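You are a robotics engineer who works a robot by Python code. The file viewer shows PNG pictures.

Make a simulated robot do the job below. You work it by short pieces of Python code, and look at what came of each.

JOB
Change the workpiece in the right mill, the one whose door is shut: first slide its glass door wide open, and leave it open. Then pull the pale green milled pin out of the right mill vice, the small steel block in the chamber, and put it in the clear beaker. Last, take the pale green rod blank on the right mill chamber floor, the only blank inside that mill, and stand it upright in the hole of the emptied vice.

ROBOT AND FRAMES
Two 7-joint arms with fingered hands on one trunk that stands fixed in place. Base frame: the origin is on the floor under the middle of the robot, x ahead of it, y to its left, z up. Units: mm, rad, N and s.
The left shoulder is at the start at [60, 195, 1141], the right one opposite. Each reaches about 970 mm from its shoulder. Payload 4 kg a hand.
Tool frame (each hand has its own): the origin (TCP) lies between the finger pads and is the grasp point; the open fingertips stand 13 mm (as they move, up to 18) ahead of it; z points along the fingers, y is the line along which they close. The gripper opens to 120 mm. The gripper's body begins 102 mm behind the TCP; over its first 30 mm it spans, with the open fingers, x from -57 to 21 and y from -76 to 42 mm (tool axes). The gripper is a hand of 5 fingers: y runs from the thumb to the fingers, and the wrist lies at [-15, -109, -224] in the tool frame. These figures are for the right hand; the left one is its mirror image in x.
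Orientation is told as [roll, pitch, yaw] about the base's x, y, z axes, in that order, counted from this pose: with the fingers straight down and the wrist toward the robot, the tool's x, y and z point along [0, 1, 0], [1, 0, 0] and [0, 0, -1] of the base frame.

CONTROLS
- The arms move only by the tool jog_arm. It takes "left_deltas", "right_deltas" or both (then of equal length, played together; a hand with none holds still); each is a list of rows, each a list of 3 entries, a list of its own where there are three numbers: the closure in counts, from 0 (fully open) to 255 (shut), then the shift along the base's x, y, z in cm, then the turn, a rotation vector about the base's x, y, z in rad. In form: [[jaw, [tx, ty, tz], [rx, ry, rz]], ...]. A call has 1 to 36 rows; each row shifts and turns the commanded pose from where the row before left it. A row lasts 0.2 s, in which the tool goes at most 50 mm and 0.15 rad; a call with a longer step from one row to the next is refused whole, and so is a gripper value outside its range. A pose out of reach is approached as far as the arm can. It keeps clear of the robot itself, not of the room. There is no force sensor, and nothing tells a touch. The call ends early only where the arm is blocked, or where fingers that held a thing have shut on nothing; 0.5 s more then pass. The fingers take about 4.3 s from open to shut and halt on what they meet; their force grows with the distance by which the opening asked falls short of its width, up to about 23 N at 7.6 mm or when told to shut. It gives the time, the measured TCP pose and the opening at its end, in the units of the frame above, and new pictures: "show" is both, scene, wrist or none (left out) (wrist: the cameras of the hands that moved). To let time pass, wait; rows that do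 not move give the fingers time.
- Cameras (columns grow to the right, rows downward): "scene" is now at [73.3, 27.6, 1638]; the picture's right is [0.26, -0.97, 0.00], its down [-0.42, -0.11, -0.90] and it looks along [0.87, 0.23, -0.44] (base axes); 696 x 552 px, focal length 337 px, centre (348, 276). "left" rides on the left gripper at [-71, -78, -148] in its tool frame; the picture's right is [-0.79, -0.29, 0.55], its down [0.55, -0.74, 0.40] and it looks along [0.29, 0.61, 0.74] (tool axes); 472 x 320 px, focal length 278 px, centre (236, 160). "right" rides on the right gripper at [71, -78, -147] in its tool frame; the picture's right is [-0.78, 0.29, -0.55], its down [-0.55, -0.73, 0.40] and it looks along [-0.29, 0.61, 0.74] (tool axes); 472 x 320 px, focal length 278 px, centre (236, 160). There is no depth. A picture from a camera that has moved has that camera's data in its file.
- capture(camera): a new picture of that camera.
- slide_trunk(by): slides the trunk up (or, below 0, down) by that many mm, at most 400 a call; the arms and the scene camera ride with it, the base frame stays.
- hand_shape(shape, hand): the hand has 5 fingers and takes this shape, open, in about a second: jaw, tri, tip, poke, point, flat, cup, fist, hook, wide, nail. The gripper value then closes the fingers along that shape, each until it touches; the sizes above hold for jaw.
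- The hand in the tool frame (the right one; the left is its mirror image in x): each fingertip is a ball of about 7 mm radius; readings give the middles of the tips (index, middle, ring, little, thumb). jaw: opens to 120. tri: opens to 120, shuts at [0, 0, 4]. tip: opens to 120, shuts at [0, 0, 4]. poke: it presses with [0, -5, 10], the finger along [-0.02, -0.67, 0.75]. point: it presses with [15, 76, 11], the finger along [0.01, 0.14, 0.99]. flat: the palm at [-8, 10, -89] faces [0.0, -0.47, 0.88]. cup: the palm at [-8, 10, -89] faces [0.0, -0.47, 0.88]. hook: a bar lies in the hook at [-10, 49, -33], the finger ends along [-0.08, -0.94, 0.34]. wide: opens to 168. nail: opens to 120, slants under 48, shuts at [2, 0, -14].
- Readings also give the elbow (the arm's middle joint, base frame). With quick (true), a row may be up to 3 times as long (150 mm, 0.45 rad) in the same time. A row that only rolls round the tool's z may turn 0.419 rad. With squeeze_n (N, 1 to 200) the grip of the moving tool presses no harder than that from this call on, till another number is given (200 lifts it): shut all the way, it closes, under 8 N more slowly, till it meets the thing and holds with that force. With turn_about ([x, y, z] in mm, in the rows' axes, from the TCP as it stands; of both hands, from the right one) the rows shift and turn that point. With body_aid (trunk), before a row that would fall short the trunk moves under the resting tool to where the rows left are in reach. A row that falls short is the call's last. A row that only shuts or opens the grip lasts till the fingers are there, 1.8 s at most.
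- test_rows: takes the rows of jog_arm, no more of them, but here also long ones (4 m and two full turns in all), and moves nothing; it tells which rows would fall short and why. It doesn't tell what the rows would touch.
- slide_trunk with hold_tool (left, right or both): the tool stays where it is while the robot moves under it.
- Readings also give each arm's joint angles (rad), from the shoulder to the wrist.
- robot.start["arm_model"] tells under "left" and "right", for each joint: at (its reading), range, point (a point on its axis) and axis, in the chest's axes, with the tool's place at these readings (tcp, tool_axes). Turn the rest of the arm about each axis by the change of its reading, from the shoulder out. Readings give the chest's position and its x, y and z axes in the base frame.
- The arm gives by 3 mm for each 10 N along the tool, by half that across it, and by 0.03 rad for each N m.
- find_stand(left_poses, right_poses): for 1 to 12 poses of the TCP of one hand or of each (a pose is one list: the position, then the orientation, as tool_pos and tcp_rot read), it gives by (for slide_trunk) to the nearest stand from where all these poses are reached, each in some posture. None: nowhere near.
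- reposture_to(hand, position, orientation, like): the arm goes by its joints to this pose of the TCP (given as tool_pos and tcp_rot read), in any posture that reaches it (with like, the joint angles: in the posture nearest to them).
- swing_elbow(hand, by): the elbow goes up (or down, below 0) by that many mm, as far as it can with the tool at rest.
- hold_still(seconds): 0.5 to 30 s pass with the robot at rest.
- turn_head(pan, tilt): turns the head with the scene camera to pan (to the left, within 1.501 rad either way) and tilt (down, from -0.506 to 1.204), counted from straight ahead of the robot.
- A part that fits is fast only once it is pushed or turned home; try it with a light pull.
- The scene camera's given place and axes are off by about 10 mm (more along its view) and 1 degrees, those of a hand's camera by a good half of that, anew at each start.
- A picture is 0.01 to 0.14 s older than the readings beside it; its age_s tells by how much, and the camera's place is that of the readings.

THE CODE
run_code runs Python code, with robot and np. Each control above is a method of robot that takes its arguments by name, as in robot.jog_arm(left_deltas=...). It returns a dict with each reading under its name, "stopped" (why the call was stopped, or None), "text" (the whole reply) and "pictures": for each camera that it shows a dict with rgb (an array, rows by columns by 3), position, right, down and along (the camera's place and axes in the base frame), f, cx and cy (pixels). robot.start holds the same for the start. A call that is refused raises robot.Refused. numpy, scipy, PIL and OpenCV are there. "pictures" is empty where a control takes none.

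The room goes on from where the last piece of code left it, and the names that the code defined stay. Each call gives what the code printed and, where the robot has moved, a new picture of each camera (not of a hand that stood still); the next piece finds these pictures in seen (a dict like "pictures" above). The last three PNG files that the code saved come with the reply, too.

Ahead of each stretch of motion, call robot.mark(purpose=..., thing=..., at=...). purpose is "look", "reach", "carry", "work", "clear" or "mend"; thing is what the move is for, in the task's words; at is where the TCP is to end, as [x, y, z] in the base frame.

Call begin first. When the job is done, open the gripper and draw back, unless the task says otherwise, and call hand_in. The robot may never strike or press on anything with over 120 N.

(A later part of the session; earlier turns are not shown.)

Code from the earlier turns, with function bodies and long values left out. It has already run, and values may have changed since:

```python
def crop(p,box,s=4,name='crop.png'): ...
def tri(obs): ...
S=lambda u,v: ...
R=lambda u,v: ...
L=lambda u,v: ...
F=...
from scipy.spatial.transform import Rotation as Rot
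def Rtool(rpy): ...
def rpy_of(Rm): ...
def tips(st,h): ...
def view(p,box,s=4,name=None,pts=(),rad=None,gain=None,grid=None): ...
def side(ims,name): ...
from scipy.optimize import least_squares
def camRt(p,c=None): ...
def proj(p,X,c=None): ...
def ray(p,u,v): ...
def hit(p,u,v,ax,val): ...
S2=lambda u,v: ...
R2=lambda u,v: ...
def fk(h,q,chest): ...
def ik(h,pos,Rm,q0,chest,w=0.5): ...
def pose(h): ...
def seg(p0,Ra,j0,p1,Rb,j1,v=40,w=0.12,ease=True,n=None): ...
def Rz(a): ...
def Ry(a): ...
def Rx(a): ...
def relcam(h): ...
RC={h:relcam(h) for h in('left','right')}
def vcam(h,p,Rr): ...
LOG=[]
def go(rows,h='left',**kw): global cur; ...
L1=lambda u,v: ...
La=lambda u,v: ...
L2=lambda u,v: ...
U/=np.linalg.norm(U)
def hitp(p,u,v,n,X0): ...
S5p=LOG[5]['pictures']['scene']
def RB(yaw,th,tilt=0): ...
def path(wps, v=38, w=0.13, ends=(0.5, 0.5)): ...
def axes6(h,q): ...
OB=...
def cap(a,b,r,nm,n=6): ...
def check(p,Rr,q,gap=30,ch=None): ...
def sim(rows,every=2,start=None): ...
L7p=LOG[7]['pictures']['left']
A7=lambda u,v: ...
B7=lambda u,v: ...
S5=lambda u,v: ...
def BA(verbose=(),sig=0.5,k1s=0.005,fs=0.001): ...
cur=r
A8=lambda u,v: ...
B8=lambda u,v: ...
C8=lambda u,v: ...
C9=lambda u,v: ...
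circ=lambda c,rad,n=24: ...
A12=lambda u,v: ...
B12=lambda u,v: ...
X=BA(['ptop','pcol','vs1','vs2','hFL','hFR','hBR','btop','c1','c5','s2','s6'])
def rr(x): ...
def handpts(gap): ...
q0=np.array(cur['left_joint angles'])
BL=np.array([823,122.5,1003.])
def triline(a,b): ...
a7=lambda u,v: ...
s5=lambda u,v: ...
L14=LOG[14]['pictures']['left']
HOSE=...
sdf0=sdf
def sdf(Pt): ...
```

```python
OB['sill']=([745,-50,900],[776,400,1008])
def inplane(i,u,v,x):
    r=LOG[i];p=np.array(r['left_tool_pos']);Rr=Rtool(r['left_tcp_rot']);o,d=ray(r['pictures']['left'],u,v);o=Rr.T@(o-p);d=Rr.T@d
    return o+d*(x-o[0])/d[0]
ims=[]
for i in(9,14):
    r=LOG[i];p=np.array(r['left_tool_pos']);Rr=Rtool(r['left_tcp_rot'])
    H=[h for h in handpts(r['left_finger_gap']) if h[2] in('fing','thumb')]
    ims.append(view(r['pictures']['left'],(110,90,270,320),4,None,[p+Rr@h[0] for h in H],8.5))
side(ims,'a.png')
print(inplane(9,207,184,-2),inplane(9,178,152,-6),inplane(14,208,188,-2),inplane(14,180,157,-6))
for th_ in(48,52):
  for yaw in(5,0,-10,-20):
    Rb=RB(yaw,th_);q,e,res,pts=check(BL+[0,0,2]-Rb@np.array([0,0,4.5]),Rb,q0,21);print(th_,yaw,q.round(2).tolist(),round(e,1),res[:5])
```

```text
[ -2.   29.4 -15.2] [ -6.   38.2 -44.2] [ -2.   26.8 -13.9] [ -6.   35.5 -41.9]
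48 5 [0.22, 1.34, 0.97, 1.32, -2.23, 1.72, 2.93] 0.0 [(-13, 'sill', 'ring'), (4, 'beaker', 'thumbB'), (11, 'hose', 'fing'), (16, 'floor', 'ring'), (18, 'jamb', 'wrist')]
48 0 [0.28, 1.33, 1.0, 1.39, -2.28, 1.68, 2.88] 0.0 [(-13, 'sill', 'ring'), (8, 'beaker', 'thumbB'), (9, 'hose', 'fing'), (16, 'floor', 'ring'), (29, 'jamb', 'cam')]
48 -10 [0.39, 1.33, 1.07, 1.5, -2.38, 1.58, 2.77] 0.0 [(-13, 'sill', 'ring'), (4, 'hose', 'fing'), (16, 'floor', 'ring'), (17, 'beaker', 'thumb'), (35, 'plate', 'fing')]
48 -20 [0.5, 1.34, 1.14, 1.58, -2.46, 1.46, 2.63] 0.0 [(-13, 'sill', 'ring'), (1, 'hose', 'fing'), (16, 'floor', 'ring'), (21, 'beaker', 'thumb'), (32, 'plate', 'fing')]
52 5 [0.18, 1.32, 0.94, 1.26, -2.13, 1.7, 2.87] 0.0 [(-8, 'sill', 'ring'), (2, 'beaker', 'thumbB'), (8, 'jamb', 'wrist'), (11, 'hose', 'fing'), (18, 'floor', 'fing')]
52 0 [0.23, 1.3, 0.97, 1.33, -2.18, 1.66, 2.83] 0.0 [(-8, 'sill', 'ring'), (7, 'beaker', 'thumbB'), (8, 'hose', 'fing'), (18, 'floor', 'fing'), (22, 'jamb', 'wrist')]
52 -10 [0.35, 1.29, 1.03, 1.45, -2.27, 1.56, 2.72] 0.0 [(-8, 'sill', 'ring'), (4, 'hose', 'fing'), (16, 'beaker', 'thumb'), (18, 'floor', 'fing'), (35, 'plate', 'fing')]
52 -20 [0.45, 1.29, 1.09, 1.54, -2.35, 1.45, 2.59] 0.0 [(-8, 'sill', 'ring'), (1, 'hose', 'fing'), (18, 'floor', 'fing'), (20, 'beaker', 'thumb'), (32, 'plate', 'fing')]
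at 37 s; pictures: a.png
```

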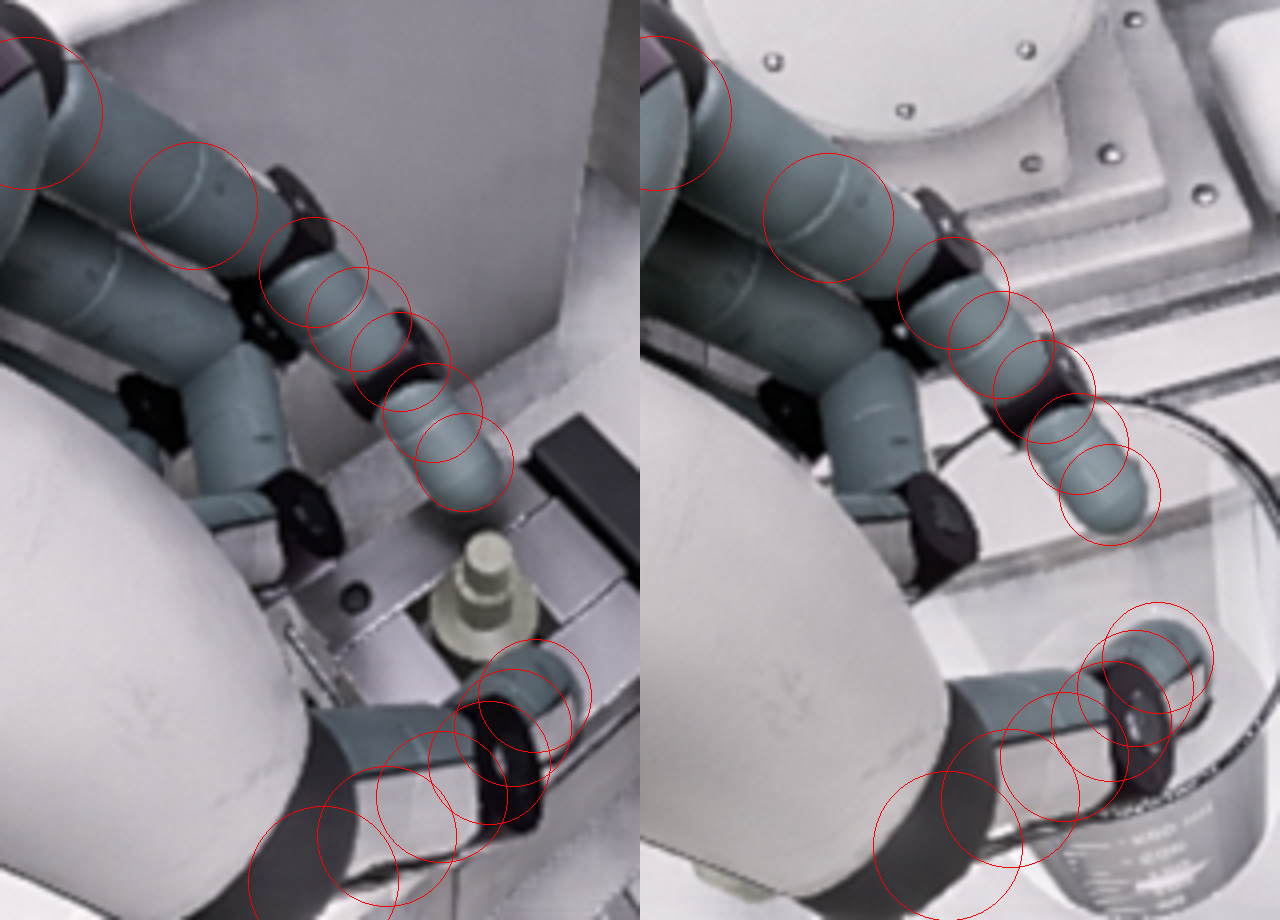

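```python
print(inplane(9,182,220,10),inplane(9,166,178,10))
def handpts(gap):
    g=gap/2+7
    H=cap([-74,-84,-155],[-20,-60,-160],22,'cam',3)+cap([15,-109,-224],[15,-35,-125],38,'l7')
    H+=cap([0,-g,4],[3,-g-9,-9],8,'thumb',3)+cap([3,-g-9,-9],[5,-g*.7-28,-46],10,'thumb',4)+cap([5,-g*.7-28,-50],[0,-30,-100],17,'thumbB',3)
    H+=cap([0,g,5],[-2,g*.8+14,-15],8,'fing',3)+cap([-2,g*.8+14,-15],[-6,g*.5+28,-43],9,'fing',4)+cap([-6,g*.5+28,-43],[-11,26,-92],10,'fing',4)
    for x,dz in((10,0),(26,-8),(42,-15)):H+=cap([x,22,-92],[x,28,-54+dz],11,'ring',3)+cap([x,28,-54+dz],[x,7,-41+dz],10,'ring',3)+cap([x,7,-41+dz],[x-2,-8,-56+dz],9,'ring',3)
    for x in(-4,18,38):H+=cap([x,15,-98],[x,-25,-125],20,'palm',3)
    return H
for th_ in(52,55):
  for yaw in(-10,-15,-20,-30,-40,-50,-60):
    Rb=RB(yaw,th_);q,e,res,pts=check(BL+[0,0,2]-Rb@np.array([0,0,4.5]),Rb,q0,24);print(th_,yaw,q.round(2).tolist(),round(e,1),res[:4])
```

```text
[ 10.    4.9 -32. ] [ 10.   31.7 -39.3]
52 -10 [0.35, 1.29, 1.03, 1.45, -2.27, 1.56, 2.72] 0.0 [(8, 'hose', 'fing'), (9, 'sill', 'ring'), (16, 'beaker', 'thumb'), (18, 'floor', 'fing')]
52 -15 [0.4, 1.29, 1.06, 1.5, -2.31, 1.51, 2.66] 0.0 [(6, 'hose', 'fing'), (9, 'sill', 'ring'), (18, 'beaker', 'thumb'), (18, 'floor', 'fing')]
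52 -20 [0.45, 1.29, 1.09, 1.54, -2.35, 1.45, 2.59] 0.0 [(5, 'hose', 'fing'), (9, 'sill', 'ring'), (18, 'floor', 'fing'), (21, 'beaker', 'thumb')]
52 -30 [0.54, 1.31, 1.16, 1.58, -2.39, 1.33, 2.43] 0.0 [(3, 'hose', 'fing'), (9, 'sill', 'ring'), (18, 'floor', 'fing'), (25, 'beaker', 'thumb')]
52 -40 [0.62, 1.33, 1.22, 1.6, -2.4, 1.19, 2.25] 0.0 [(1, 'hose', 'fing'), (9, 'sill', 'ring'), (18, 'floor', 'fing'), (26, 'plate', 'fing')]
52 -50 [0.67, 1.34, 1.26, 1.6, -2.35, 1.04, 2.06] 0.0 [(0, 'hose', 'fing'), (8, 'sill', 'thumb'), (18, 'floor', 'fing'), (23, 'plate', 'fing')]
52 -60 [0.7, 1.32, 1.27, 1.56, -2.22, 0.89, 1.84] 0.0 [(1, 'hose', 'fing'), (8, 'sill', 'thumb'), (18, 'floor', 'fing'), (20, 'door', 'wrist')]
55 -10 [0.31, 1.27, 1.0, 1.41, -2.19, 1.56, 2.68] 0.0 [(8, 'hose', 'fing'), (12, 'sill', 'ring'), (16, 'beaker', 'thumbB'), (18, 'floor', 'fing')]
55 -15 [0.36, 1.26, 1.03, 1.46, -2.23, 1.5, 2.62] 0.0 [(6, 'hose', 'fing'), (12, 'sill', 'ring'), (18, 'beaker', 'thumb'), (18, 'floor', 'fing')]
55 -20 [0.41, 1.26, 1.06, 1.5, -2.26, 1.45, 2.55] 0.0 [(4, 'hose', 'fing'), (12, 'sill', 'ring'), (18, 'floor', 'fing'), (20, 'beaker', 'thumb')]
55 -30 [0.5, 1.27, 1.12, 1.55, -2.31, 1.33, 2.4] 0.0 [(3, 'hose', 'fing'), (12, 'sill', 'thumb'), (18, 'floor', 'fing'), (25, 'beaker', 'thumb')]
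55 -40 [0.58, 1.28, 1.18, 1.58, -2.32, 1.19, 2.23] 0.0 [(2, 'hose', 'fing'), (10, 'sill', 'thumb'), (18, 'floor', 'fing'), (26, 'plate', 'fing')]
55 -50 [0.63, 1.29, 1.22, 1.57, -2.28, 1.05, 2.04] 0.0 [(1, 'hose', 'fing'), (9, 'sill', 'thumb'), (18, 'floor', 'fing'), (23, 'plate', 'fing')]
55 -60 [0.66, 1.28, 1.23, 1.55, -2.17, 0.91, 1.82] 0.0 [(2, 'hose', 'fing'), (9, 'sill', 'thumb'), (18, 'floor', 'fing'), (22, 'plate', 'fing')]
at 37 s; pictures: none, as the robot has not moved
```

```python
PP=np.array([0,-0.5,4.2]);Rk=RB(-12,54);BL=np.array([823,122.5,1006.]);TK=BL-Rk@PP
p,Rr=pose('left');pre=TK-62*Rk[:,2]
rows=path([(p,Rr,221),(p+[-3,14,26],RB(-80,60),218,14),([802,100,1100],RB(-40,56),205,25),(pre,Rk,195,20)])
t=robot.test_rows(left_deltas=rows+seg(pre,Rk,195,TK,Rk,200));print(t['text']);sim(rows+seg(pre,Rk,195,TK,Rk,200,n=4),1)
print(proj(vcam('left',pre,Rk),X['btop']),proj(vcam('left',pre,Rk),[823,122.5,979]))
```

```text
every row is in reach
left fingertips at the last pose, as now bent (base frame): [[827.0, 137.0, 1005.0], [781.0, 123.0, 1049.0], [762.0, 125.0, 1048.0], [747.0, 127.0, 1046.0], [820.0, 106.0, 1005.0]]
0 [ 826.1   36.3 1084.7] [0.38, 1.19, 1.22, 1.24, -1.61, 0.87, 1.14] 0.0 el [ 382.  319. 1223.] [(11, 'beaker', 'thumb'), (30, 'jamb', 'cam'), (53, 'door', 'wrist')]
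1 [ 824.8   42.3 1098.6] [0.38, 1.16, 1.22, 1.26, -1.62, 0.88, 1.19] 0.0 el [ 378.  323. 1232.] [(21, 'beaker', 'thumb'), (33, 'jamb', 'cam'), (52, 'door', 'wrist')]
2 [ 823.    49.3 1102.9] [0.4, 1.13, 1.21, 1.3, -1.66, 0.89, 1.29] 0.0 el [ 374.  329. 1238.] [(23, 'beaker', 'thumb'), (36, 'jamb', 'cam'), (53, 'door', 'wrist')]
3 [ 820.3   57.6 1102.8] [0.43, 1.1, 1.18, 1.39, -1.77, 0.9, 1.51] 0.0 el [ 367.  339. 1244.] [(22, 'beaker', 'thumb'), (36, 'jamb', 'cam'), (62, 'door', 'wrist')]
4 [ 816.8   66.8 1102.5] [0.45, 1.07, 1.15, 1.46, -1.87, 0.94, 1.71] 0.0 el [ 362.  346. 1250.] [(19, 'beaker', 'fing'), (37, 'jamb', 'cam'), (73, 'door', 'wrist')]
5 [ 812.7   76.6 1102. ] [0.46, 1.05, 1.14, 1.51, -1.94, 0.99, 1.89] 0.0 el [ 357.  351. 1254.] [(19, 'beaker', 'thumb'), (39, 'jamb', 'cam'), (77, 'vice', 'fing')]
6 [ 808.3   86.4 1101.3] [0.46, 1.04, 1.12, 1.56, -2.0, 1.07, 2.05] 0.0 el [ 355.  353. 1258.] [(21, 'beaker', 'thumb'), (41, 'jamb', 'cam'), (76, 'vice', 'fing')]
7 [ 804.    95.7 1100.5] [0.46, 1.02, 1.11, 1.59, -2.03, 1.15, 2.19] 0.0 el [ 354.  352. 1262.] [(24, 'beaker', 'thumb'), (42, 'jamb', 'cam'), (72, 'door', 'palm')]
8 [ 800.   104.2 1098.6] [0.44, 1.02, 1.09, 1.61, -2.05, 1.24, 2.32] 0.0 el [ 355.  348. 1265.] [(28, 'beaker', 'thumb'), (43, 'jamb', 'cam'), (70, 'door', 'palm')]
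9 [ 795.8  112.2 1091.5] [0.42, 1.03, 1.07, 1.63, -2.07, 1.33, 2.44] 0.0 el [ 358.  343. 1264.] [(29, 'beaker', 'thumb'), (43, 'jamb', 'cam'), (69, 'hose', 'fing')]
10 [ 791.6  120.  1080.2] [0.4, 1.04, 1.04, 1.63, -2.08, 1.42, 2.56] 0.0 el [ 363.  336. 1260.] [(32, 'beaker', 'thumb'), (44, 'jamb', 'cam'), (59, 'hose', 'fing')]
11 [ 787.2  127.5 1066.6] [0.38, 1.07, 1.01, 1.62, -2.08, 1.5, 2.67] 0.0 el [ 369.  328. 1254.] [(38, 'beaker', 'thumb'), (45, 'jamb', 'cam'), (48, 'hose', 'fing')]
12 [ 785.   131.1 1059.6] [0.36, 1.08, 1.0, 1.62, -2.08, 1.55, 2.73] 0.0 el [ 372.  323. 1251.] [(41, 'beaker', 'thumb'), (41, 'sill', 'thumb'), (45, 'hose', 'fing')]
13 [ 791.   129.8 1051.2] [0.35, 1.1, 0.99, 1.59, -2.09, 1.54, 2.73] 0.0 el [ 375.  319. 1245.] [(34, 'sill', 'thumb'), (36, 'beaker', 'thumb'), (36, 'hose', 'fing')]
14 [ 802.9  127.3 1034.5] [0.33, 1.14, 0.96, 1.54, -2.12, 1.51, 2.72] 0.0 el [ 382.  311. 1234.] [(21, 'hose', 'fing'), (25, 'sill', 'thumb'), (27, 'beaker', 'thumb')]
15 [ 814.7  124.8 1017.8] [0.31, 1.18, 0.93, 1.49, -2.14, 1.49, 2.72] 0.0 el [ 388.  302. 1222.] [(12, 'hose', 'fing'), (19, 'sill', 'thumb'), (20, 'beaker', 'thumb')]
16 [ 820.7  123.5 1009.4] [0.3, 1.2, 0.92, 1.46, -2.15, 1.47, 2.71] 0.0 el [ 391.  298. 1216.] [(6, 'hose', 'fing'), (12, 'sill', 'ring'), (16, 'beaker', 'thumb')]
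[281.2 244.5] [274.3 262.9]
at 37 s; pictures: scene
```

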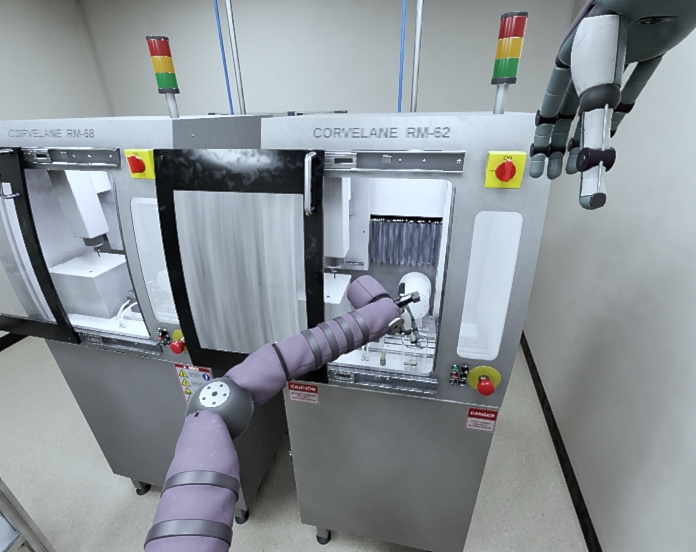

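```python
robot.mark(purpose='reach',thing="pale green rod blank on the chamber floor",at=TK.round().tolist())
r=go(rows);print(pre,r['left_fingertips'])
L15=r['pictures']['left']
view(L15,(200,100,400,320),5,'a.png',[X[n] for n in('btop','vs1','vs2','hFL','hFR','hBR','s2','s6','vtl','vbr')])
view(L15,(250,220,310,290),14,'b.png',circ(X['btop'],6.5,12)+circ(np.r_[X['btop'][:2],979],9,12))
c=proj(L15,X['pcol']).astype(int);print(c)
view(L15,(c[0]-35,c[1]-35,c[0]+35,c[1]+35),14,'c.png')
```

```text
15 stopped None [787.1, 130.8, 1059.7] [-0.626, -0.001, 1.361] gap 25.2 q [0.346, 1.066, 0.977, 1.614, -2.065, 1.534, 2.737] elbow [370.0, 320.0, 1259.6] chest [1.5, 0.2, 1142.2]
[ 785.   131.1 1059.6] [[-0.1, 21.0, 5.7], [8.8, -6.4, -56.4], [24.4, -10.4, -66.5], [37.0, -10.3, -72.6], [-0.5, -20.8, 4.5]]
[351 107]
at 40 s; pictures: scene, left, a.png, b.png, c.png
```

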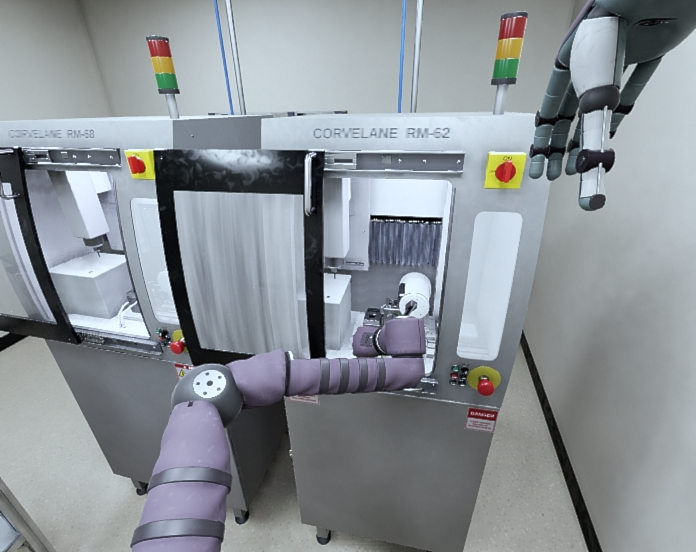

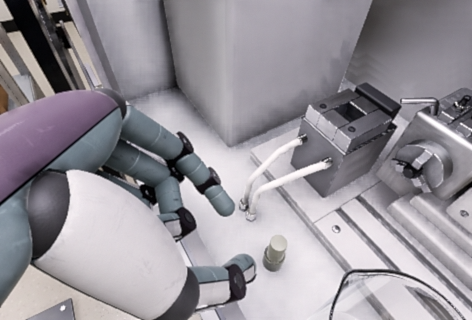

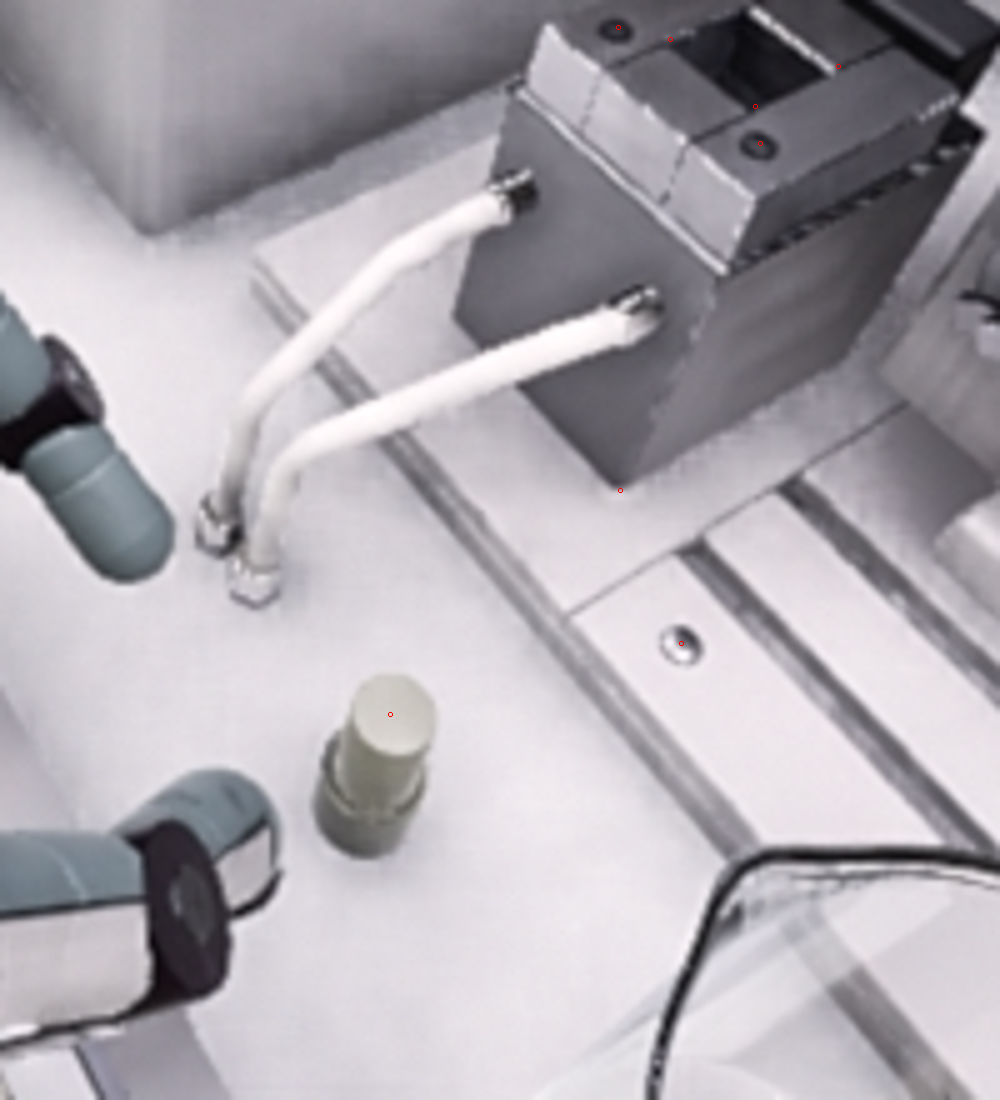

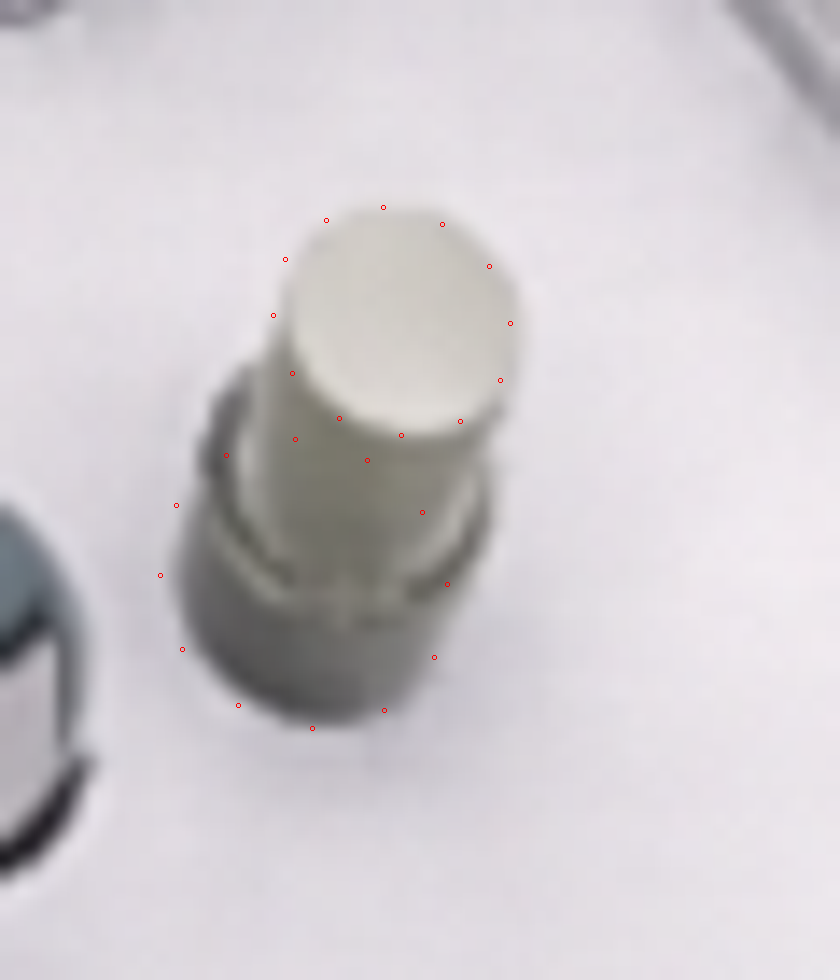

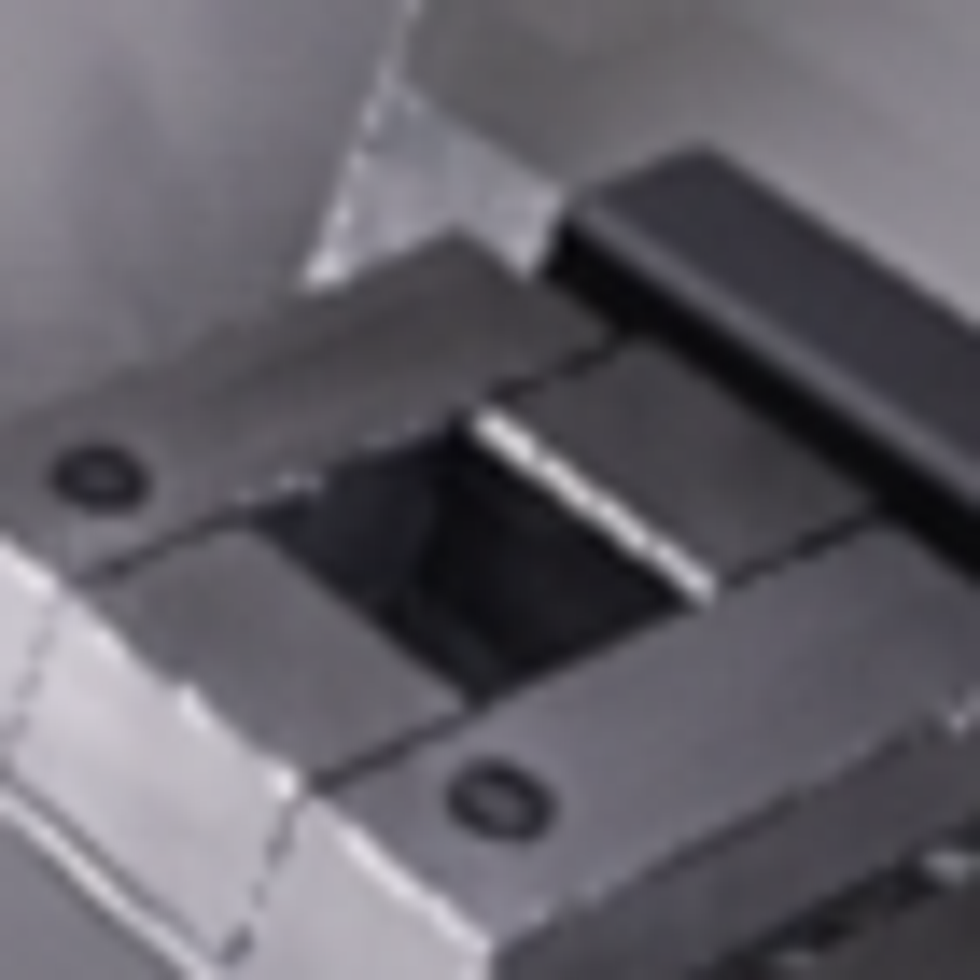

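```python
A15=lambda u,v:(L15,200+u/5,100+v/5);B15=lambda u,v:(L15,250+u/14,220+v/14);C15=lambda u,v:(L15,316+u/14,72+v/14)
F['btop'].append(B15(404,320));F['s2'].append(A15(681,645));F['vbr'].append(A15(619,489))
F['vs1'].append(C15(99,480));F['vs2'].append(C15(499,803));F['hFL'].append(C15(243,522));F['hFR'].append(C15(476,708));F['hBR'].append(C15(722,587));F['vTL'].append(C15(458,230));F['vtl'].append(C15(700,141))
X=BA(['pcol','vs1','vs2','hFL','hFR','hBR','btop','s2'])
zv=X['hFL'][2];hb=[hit(*C15(u,v),2,zv) for u,v in[(243,522),(476,708),(722,587),(487,403)]];print(np.array(hb),np.mean(hb,0))
print('hose bend',tri([A15(292,460),(L14,310/5,230+318/5)]))
bt=hit(*B15(404,320),2,X['btop'][2]);print(bt)
def fitc(p,pts,x0,free):
    def f(x):
        y=np.array(x0,float);y[free]=x
        return [np.linalg.norm(hit(p,u,v,2,y[2])[:2]-y[:2])-y[3] for _,u,v in pts]
    s=least_squares(f,np.array(x0,float)[free]);y=np.array(x0,float);y[free]=s.x;return y,np.round(s.fun,2).tolist()
print('top',fitc(L15,[B15(*a) for a in[(286,310),(330,222),(400,203),(480,245),(522,335),(490,412),(415,436),(330,400)]],np.r_[bt,6.4],[0,1,3]))
print('step',fitc(L15,[B15(*a) for a in[(245,365),(200,450),(215,535),(280,605),(360,625),(450,590),(492,510)]],np.r_[bt[:2],995,9],[2,3]))
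print('bot',fitc(L15,[B15(*a) for a in[(178,580),(195,650),(250,707),(320,727),(390,708),(435,645)]],np.r_[bt[:2],979,9],[2,3]))
```

```text
scene [ 1.6  3.2 -9.8] [-0.46, 0.08, 1.16] [0.0002, 0.0001]
left [ 5.3 -6.2  3.5] [-0.36, 0.13, -0.28] [0.0018, 0.0]
right [  0.6   2.5 -17.2] [-0.74, -0.11, -0.12] [-0.0011, -0.0001]
cost 57.5640820984726
pcol [ 919.4  172.1 1077.4] [[-0.9, -0.9], [0.4, 0.4], [0.9, -0.9], [-0.8, -0.1]]
vs1 [ 903.7  187.4 1074. ] [[-0.9, -0.9], [0.7, -0.7], [-0.7, -0.1], [0.2, -0.0]]
vs2 [ 905.2  155.5 1074. ] [[-0.8, -0.9], [0.8, -0.8], [0.1, -0.0]]
hFL [ 909.3  181.1 1073.9] [[-1.2, -1.2], [0.6, -0.4], [-0.4, 0.1], [0.2, -0.5]]
hFR [ 910.2  162.2 1073.9] [[-0.9, -0.7], [0.5, -0.7], [0.4, -0.3]]
hBR [ 929.6  163.1 1074.1] [[1.5, -0.8], [-0.9, -0.1], [-0.1, -0.0]]
btop [ 824.   122.5 1017.5] [[-0.4, -1.4], [0.3, 0.2], [-0.0, -0.1]]
s2 [885.2 115.7 994.4] [[-0.6, -1.1], [0.2, 0.2], [0.8, -0.7], [0.0, -0.2]]
[[ 908.7  180.6 1073.9]
 [ 909.6  162.  1073.9]
 [ 930.   163.2 1073.9]
 [ 929.8  182.4 1073.9]] [ 919.5  172.  1073.9]
hose bend (array([ 832.4,  166.9, 1022.4]), [array([-0.,  0.]), array([-0. , -0.1])])
[ 824.   122.4 1017.5]
top (array([ 824.1,  122.5, 1017.5,    6.6]), [-0.09, 0.06, 0.19, -0.2, -0.08, 0.15, 0.06, -0.1])
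step (array([824. , 122.4, 994.5,   8.8]), [0.21, 0.2, 0.19, 0.13, -0.12, -0.33, -0.28])
bot (array([824. , 122.4, 975.2,   8.3]), [0.07, 0.05, -0.01, -0.06, 0.01, -0.06])
at 40 s; pictures: none, as the robot has not moved
```

```python
BL=np.array([824,122.4,1005.]);PP=np.array([0,-0.5,4.2]);TK=BL-Rk@PP
p,Rr=pose('left')
rows=path([(p,Rr,195),(TK-14*Rk[:,2],Rk,200,16),(TK,Rk,203,6)])
r=go(rows);print(TK,r['left_fingertips'])
L16=r['pictures']['left'];t16=tips(r,'left')[[0,4]];print(t16)
view(L16,(185,170,305,300),8,'a.png',circ(X['btop'],6.5,12)+circ(np.r_[X['btop'][:2],994.5],8.8,12)+list(t16))
```

```text
16 stopped None [818.8, 122.8, 1007.8] [-0.624, -0.003, 1.362] gap 23.0 q [0.293, 1.187, 0.901, 1.463, -2.133, 1.466, 2.726] elbow [393.2, 298.1, 1219.6] chest [1.6, 0.1, 1142.0]
[ 821.7  123.4 1008.4] [[0.2, 18.8, 4.7], [8.8, -6.4, -56.4], [24.4, -10.4, -66.5], [37.0, -10.3, -72.6], [0.6, -20.3, 3.7]]
[[ 825.2  140.7 1003.9]
 [ 816.2  102.6 1004.4]]
at 42 s; pictures: scene, left, a.png
```

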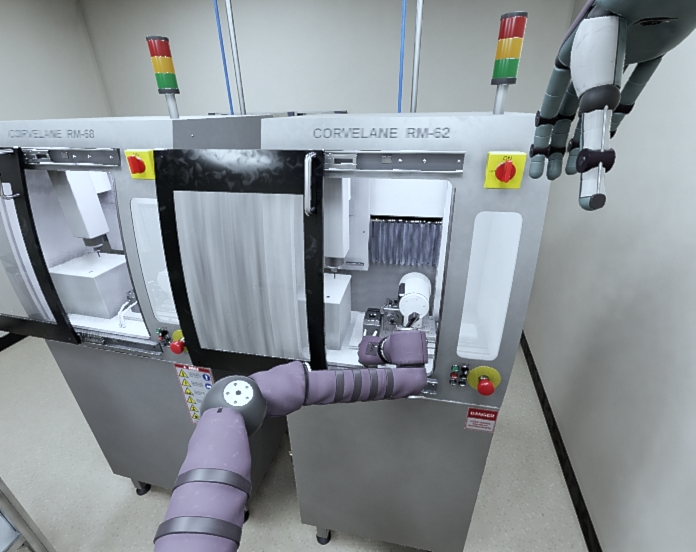

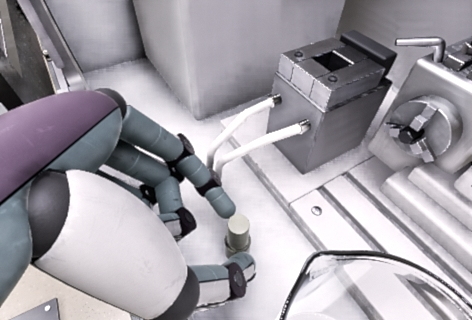

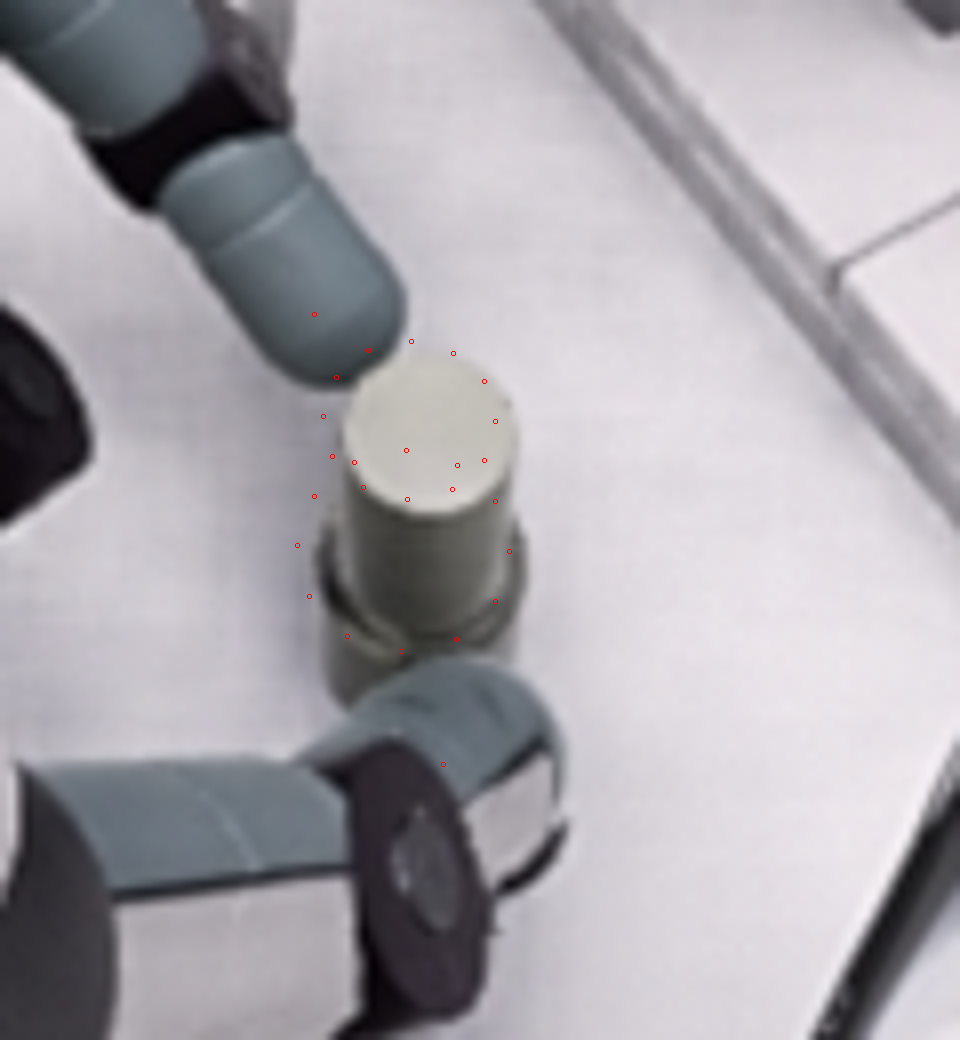

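```python
A16=lambda u,v:(L16,185+u/8,170+v/8)
p,Rr=pose('left')
b=hit(*A16(430,433),2,1017.5);b2,_=fitc(L16,[A16(*a) for a in[(333,518),(314,565),(330,620),(375,652),(490,632),(520,595),(527,555),(513,515)]],[824,122,994.5,8.8],[0,1,3])
fi=hit(*A16(326,309),2,t16[0][2]);th=hit(*A16(468,751),2,t16[1][2])
print(b,b2,fi,th,Rr.T@(fi-p),Rr.T@(th-p));print('offset',b-(fi+th)/2)
view(L16,(260,20,420,230),5,'a.png',[X[n] for n in('vs1','vs2','hFL','hFR','hBR','s2','vtl','vbr')])
```

```text
[ 824.8  120.7 1017.5] [824.8 120.9 994.5   8.6] [ 826.3  140.7 1003.9] [ 818.4  102.6 1004.4] [-0.7 19.1  5.3] [ -1.1 -19.9   4.9]
offset [ 2.5 -1.  13.3]
at 42 s; pictures: a.png
```

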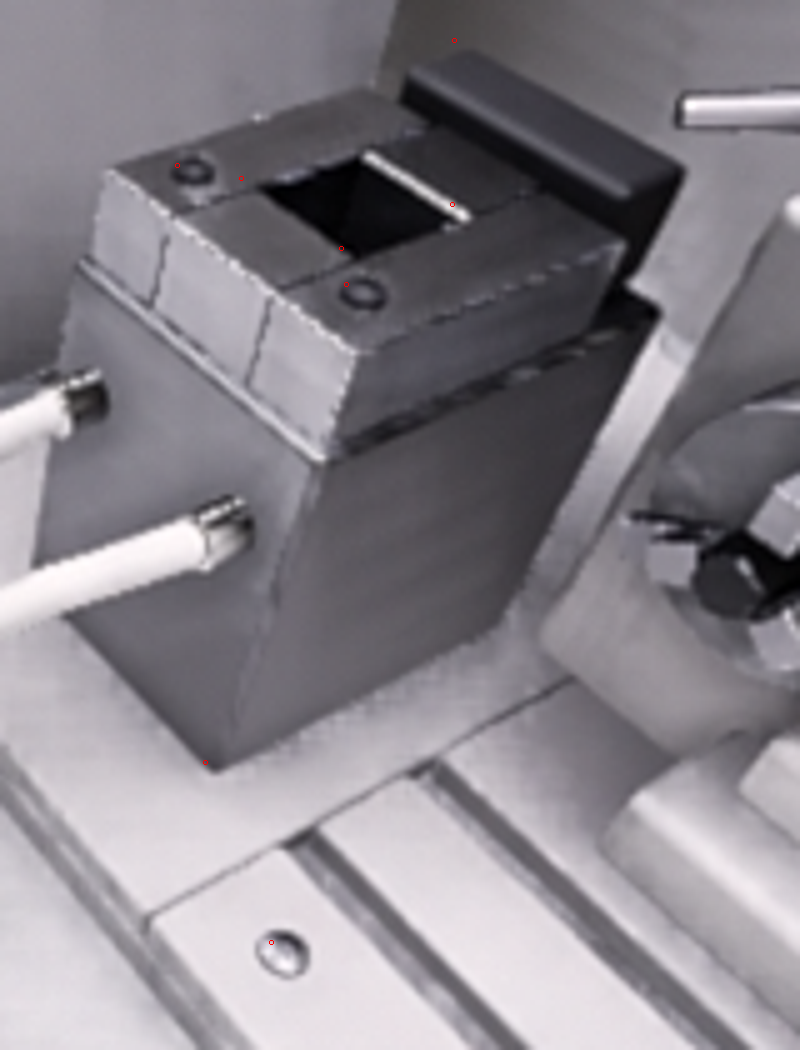

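```python
def pnp(r,obs,sp=1.2,sr=0.003):
    p0=np.array(r['left_tool_pos']);Ra=Rtool(r['left_tcp_rot'])
    def f(x):
        c=vcam('left',p0+x[:3],Rot.from_rotvec(x[3:]).as_matrix()@Ra)
        return np.r_[x[:3]/sp,x[3:]/sr,np.concatenate([(proj(c,X[n])-o[1:])/0.4 for n,o in obs.items()])]
    s=least_squares(f,np.zeros(6),x_scale=[1,1,1,.003,.003,.003]);x=s.x
    print('pnp',x[:3],x[3:].round(4).tolist(),'res',(s.fun[6:]*.4).round(1))
    return p0+x[:3],Rot.from_rotvec(x[3:]).as_matrix()@Ra
B16=lambda u,v:(L16,260+u/5,20+v/5)
pt,Rt=pnp(LOG[16],{'vs1':B16(193,171),'vs2':B16(363,293),'hFL':B16(256,186),'hFR':B16(353,260),'hBR':B16(470,214),'s2':B16(283,953),'vbr':B16(215,773),'btop':A16(430,433)})
c=vcam('left',pt,Rt);print(c['position'],L16['position'],vcam('left',*pose('left'))['position'])
mid=pt+Rt@np.array([-0.6,-0.4,4.8]);d=X['btop']-mid;print(mid,d)
r=go([[210,[d[0]/20,d[1]/20,0],[0,0,0]],[217,[d[0]/20,d[1]/20,0],[0,0,0]]]);print(r['left_fingertips'])
L17=r['pictures']['left'];t17=tips(r,'left')[[0,4]];print(t17)
view(L17,(185,170,305,300),8,'a.png',list(t17))
```

```text
pnp [ 1.5 -0.1  0.2] [-0.0, -0.0015, 0.0021] res [-0.2  0.4 -0.1  0.2 -0.1  0.1  0.8 -0.6 -0.4 -0.  -0.1 -0.2  0.2 -0.4
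 -0.   0.3]
[ 774.7   53.6 1168.6] [ 775.5   51.7 1168.3] [ 773.3   53.8 1168.4]
[ 823.5  121.6 1004.5] [ 0.6  0.8 13. ]
17 stopped None [818.9, 122.7, 1007.8] [-0.624, -0.003, 1.361] gap 16.8 q [0.293, 1.187, 0.901, 1.463, -2.133, 1.466, 2.726] elbow [393.2, 298.1, 1219.6] chest [1.6, 0.1, 1142.0]
[[-0.1, 17.0, 5.0], [7.9, -7.7, -56.0], [24.4, -10.4, -66.5], [37.0, -10.3, -72.6], [0.1, -16.9, 3.8]]
[[ 825.4  138.7 1003.9]
 [ 817.5  105.7 1004.6]]
at 43 s; pictures: scene, left, a.png
```

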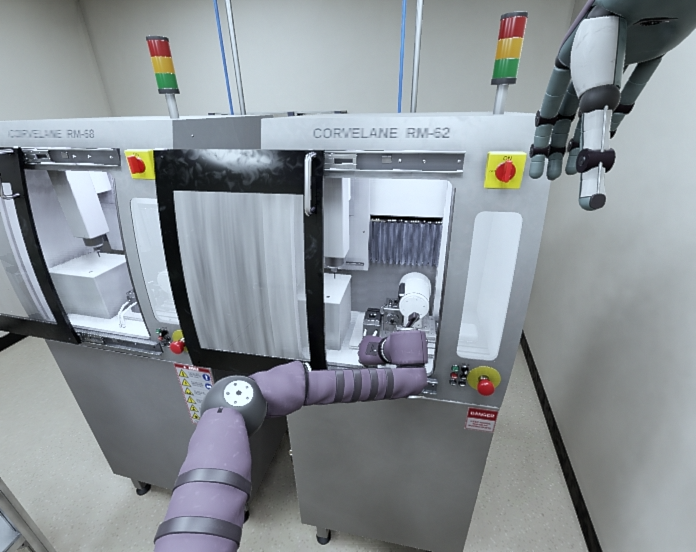

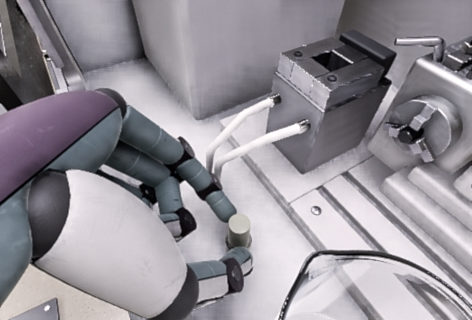

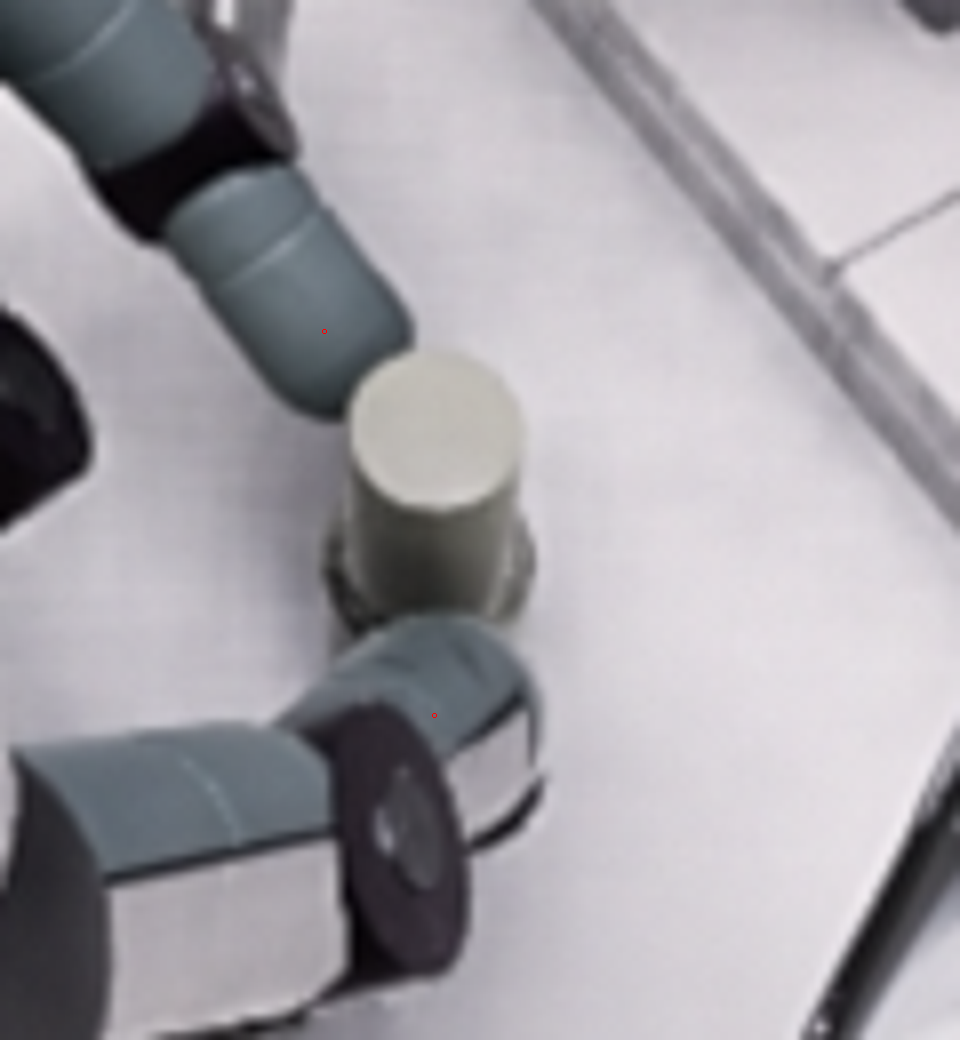

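```python
rel=[];rot=[]
for r_ in [robot.start]+LOG:
    c=r_['pictures']['left'];Ra=Rtool(r_['left_tcp_rot']);rel.append(Ra.T@(c['position']-np.array(r_['left_tool_pos'])));rot.append(Ra.T@np.array([c['right'],c['down'],c['along']]).T)
print(np.array(rel));Rm=Rot.from_matrix(rot).mean();print(((Rot.from_matrix(rot)*Rm.inv()).as_rotvec()*1000).std(0))
Rm=Rm.as_matrix();RC['left']={'position':np.mean(rel,0),'right':Rm[:,0],'down':Rm[:,1],'along':Rm[:,2]};print(RC['left']['position'])
A17=lambda u,v:(L17,185+u/8,170+v/8)
b=hit(*A17(437,430),2,1017.5);fi=hit(*A17(334,341),2,t17[0][2]);th=hit(*A17(447,706),2,t17[1][2]);print(b,fi,th,'offset',b-(fi+th)/2)
```

```text
[[ -69.4  -76.5 -148.2]
 [ -71.7  -77.7 -146.1]
 [ -72.   -77.7 -147.3]
 [ -70.9  -78.1 -147.2]
 [ -71.2  -78.1 -147.6]
 [ -71.4  -78.8 -149.5]
 [ -71.2  -78.9 -149.7]
 [ -72.3  -77.8 -148.4]
 [ -71.3  -79.5 -148.2]
 [ -70.8  -78.5 -146.5]
 [ -70.1  -78.6 -147. ]
 [ -71.   -78.1 -148.7]
 [ -71.1  -77.5 -149.8]
 [ -70.   -78.6 -147.4]
 [ -71.   -77.7 -145.8]
 [ -70.9  -77.7 -145.9]
 [ -69.9  -78.9 -148.5]
 [ -71.5  -78.  -146.6]
 [ -71.6  -78.2 -146.7]]
[1.  1.3 1.9]
[ -71.   -78.1 -147.6]
[ 825.5  120.5 1017.5] [ 825.6  137.5 1003.9] [ 818.6  105.9 1004.6] offset [ 3.3 -1.3 13.3]
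at 43 s; pictures: none, as the robot has not moved
```

```python
r=go([[217,[0.16,-0.06,0],[0,0,0]],[217,[0.15,-0.06,0],[0,0,0]]]);print(r['left_fingertips'])
L18=r['pictures']['left'];t18=tips(r,'left')[[0,4]];print(t18)
view(L18,(185,170,305,300),8,'a.png',list(t18))
```

```text
18 stopped None [823.2, 122.4, 1007.3] [-0.624, -0.003, 1.362] gap 18.0 q [0.288, 1.192, 0.897, 1.449, -2.131, 1.463, 2.721] elbow [392.2, 295.9, 1220.5] chest [1.6, 0.1, 1142.0]
[[0.5, 16.7, 5.0], [7.9, -7.7, -56.0], [24.4, -10.4, -66.5], [37.0, -10.3, -72.6], [0.1, -16.9, 3.8]]
[[ 829.1  138.2 1003. ]
 [ 821.8  105.4 1004.1]]
at 44 s; pictures: scene, a.png
```

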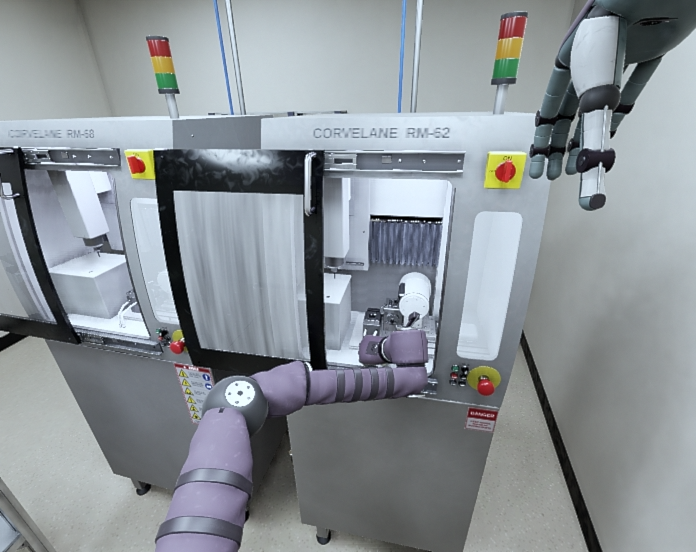

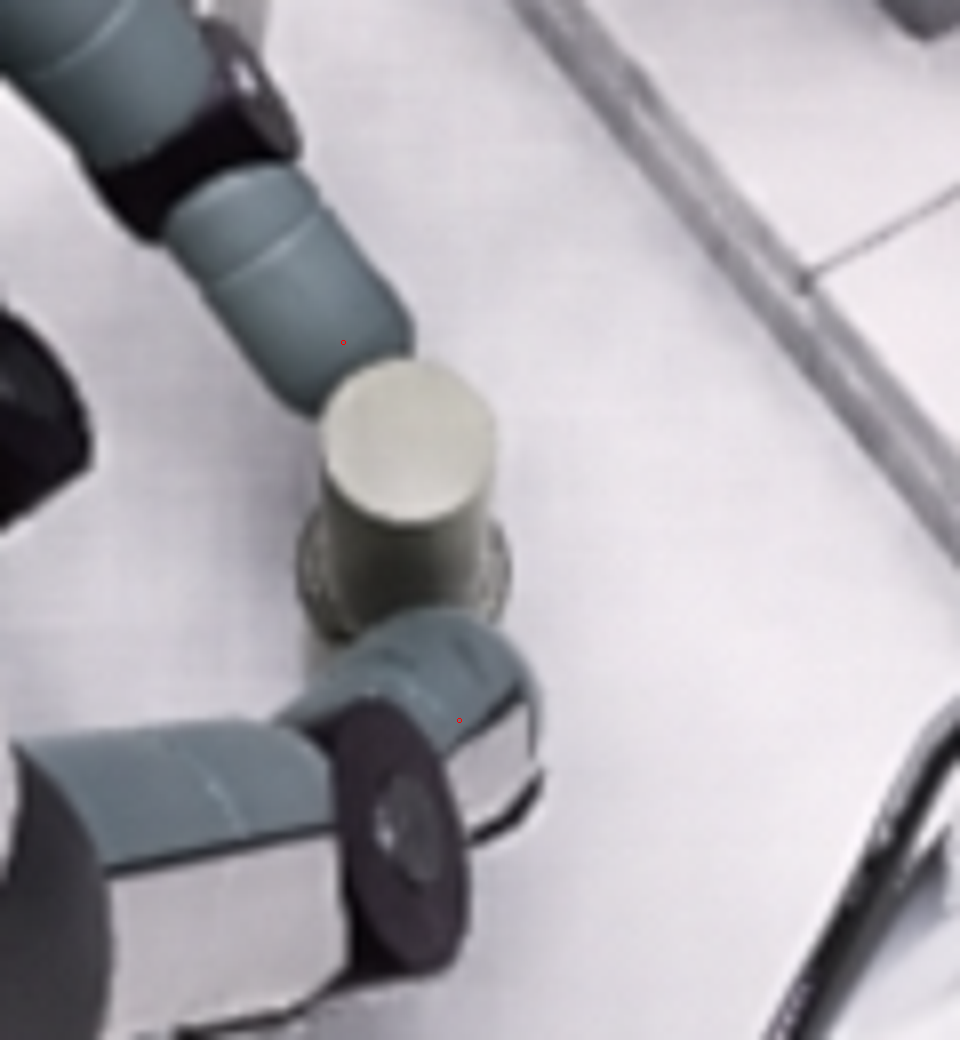

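```python
A18=lambda u,v:(L18,185+u/8,170+v/8)
for dz in(-1,0,1):
    b=hit(*A18(409,440),2,1017.5+dz);fi=hit(*A18(334,341),2,1003.7);th=hit(*A18(447,702),2,1004.4);print(dz,b,fi,th,'offset',b-(fi+th)/2)
import cv2
def track(pa,pb,pts,w=9):
    ga=cv2.cvtColor(pa['rgb'],cv2.COLOR_RGB2GRAY).astype(np.float32);gb=cv2.cvtColor(pb['rgb'],cv2.COLOR_RGB2GRAY).astype(np.float32);out=[]
    for (u,v),(u2,v2) in pts:
        T=cv2.resize(cv2.getRectSubPix(ga,(2*w+1,2*w+1),(u-.5,v-.5)),None,fx=8,fy=8,interpolation=cv2.INTER_CUBIC)
        I=cv2.resize(cv2.getRectSubPix(gb,(2*w+15,2*w+15),(u2-.5,v2-.5)),None,fx=8,fy=8,interpolation=cv2.INTER_CUBIC)
        m=cv2.matchTemplate(I,T,cv2.TM_CCOEFF_NORMED);_,sc,_,l=cv2.minMaxLoc(m);out.append((u2+l[0]/8-7,v2+l[1]/8-7,sc))
    return out
O16={'vs1':B16(193,171),'vs2':B16(363,293),'hFL':B16(256,186),'hFR':B16(353,260),'hBR':B16(470,214),'s2':B16(283,953),'vbr':B16(215,773),'btop':A16(430,433)}
def follow(O,r):
    pb=r['pictures']['left'];o={}
    for n,(pa,u,v) in O.items():
        g=np.array([u,v])+proj(pb,X[n])-proj(pa,X[n]);u2,v2,sc=track(pa,pb,[((u,v),tuple(g))])[0]
        if sc>0.8:o[n]=(pb,u2,v2)
    return o
p16,R16=pnp(LOG[16],O16);O18=follow(O16,LOG[18]);p18,R18=pnp(LOG[18],O18);print(p16,p18,R18.T@(np.r_[X['btop'][:2],p18[2]-3.6]-p18))
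c=vcam('left',p18,R18)
for uv,z in(((334,341),-4.1),((447,702),-3.2)):print(R18.T@(hit(c,*A18(*uv)[1:],2,p18[2]+z)-p18))
```

```text
-1 [ 826.2  122.  1016.5] [ 828.3  138.3 1003.7] [ 821.6  107.  1004.4] offset [ 1.3 -0.7 12.5]
0 [ 826.   121.5 1017.5] [ 828.3  138.3 1003.7] [ 821.6  107.  1004.4] offset [ 1.  -1.2 13.5]
1 [ 825.7  121.1 1018.5] [ 828.3  138.3 1003.7] [ 821.6  107.  1004.4] offset [ 0.8 -1.6 14.5]
pnp [ 0.6  1.6 -0. ] [-0.0004, -0.0015, 0.0022] res [-0.2  0.4 -0.2  0.3 -0.1  0.1  0.7 -0.5 -0.4 -0.  -0.1 -0.3  0.3 -0.4
 -0.1  0.3]
pnp [-1.6  1.7  0.2] [0.0004, -0.002, -0.001] res [-0.1  0.5 -0.   0.4  0.   0.1  0.8 -0.4 -0.5  0.   0.3 -0.5  0.5 -0.6
 -0.9  0.3]
[ 819.4  124.4 1007.8] [ 821.6  124.1 1007.5] [-0.1 -1.1  4.5]
[ 0.6 16.2  4.7]
[  0.1 -16.    3.8]
at 44 s; pictures: none, as the robot has not moved
```

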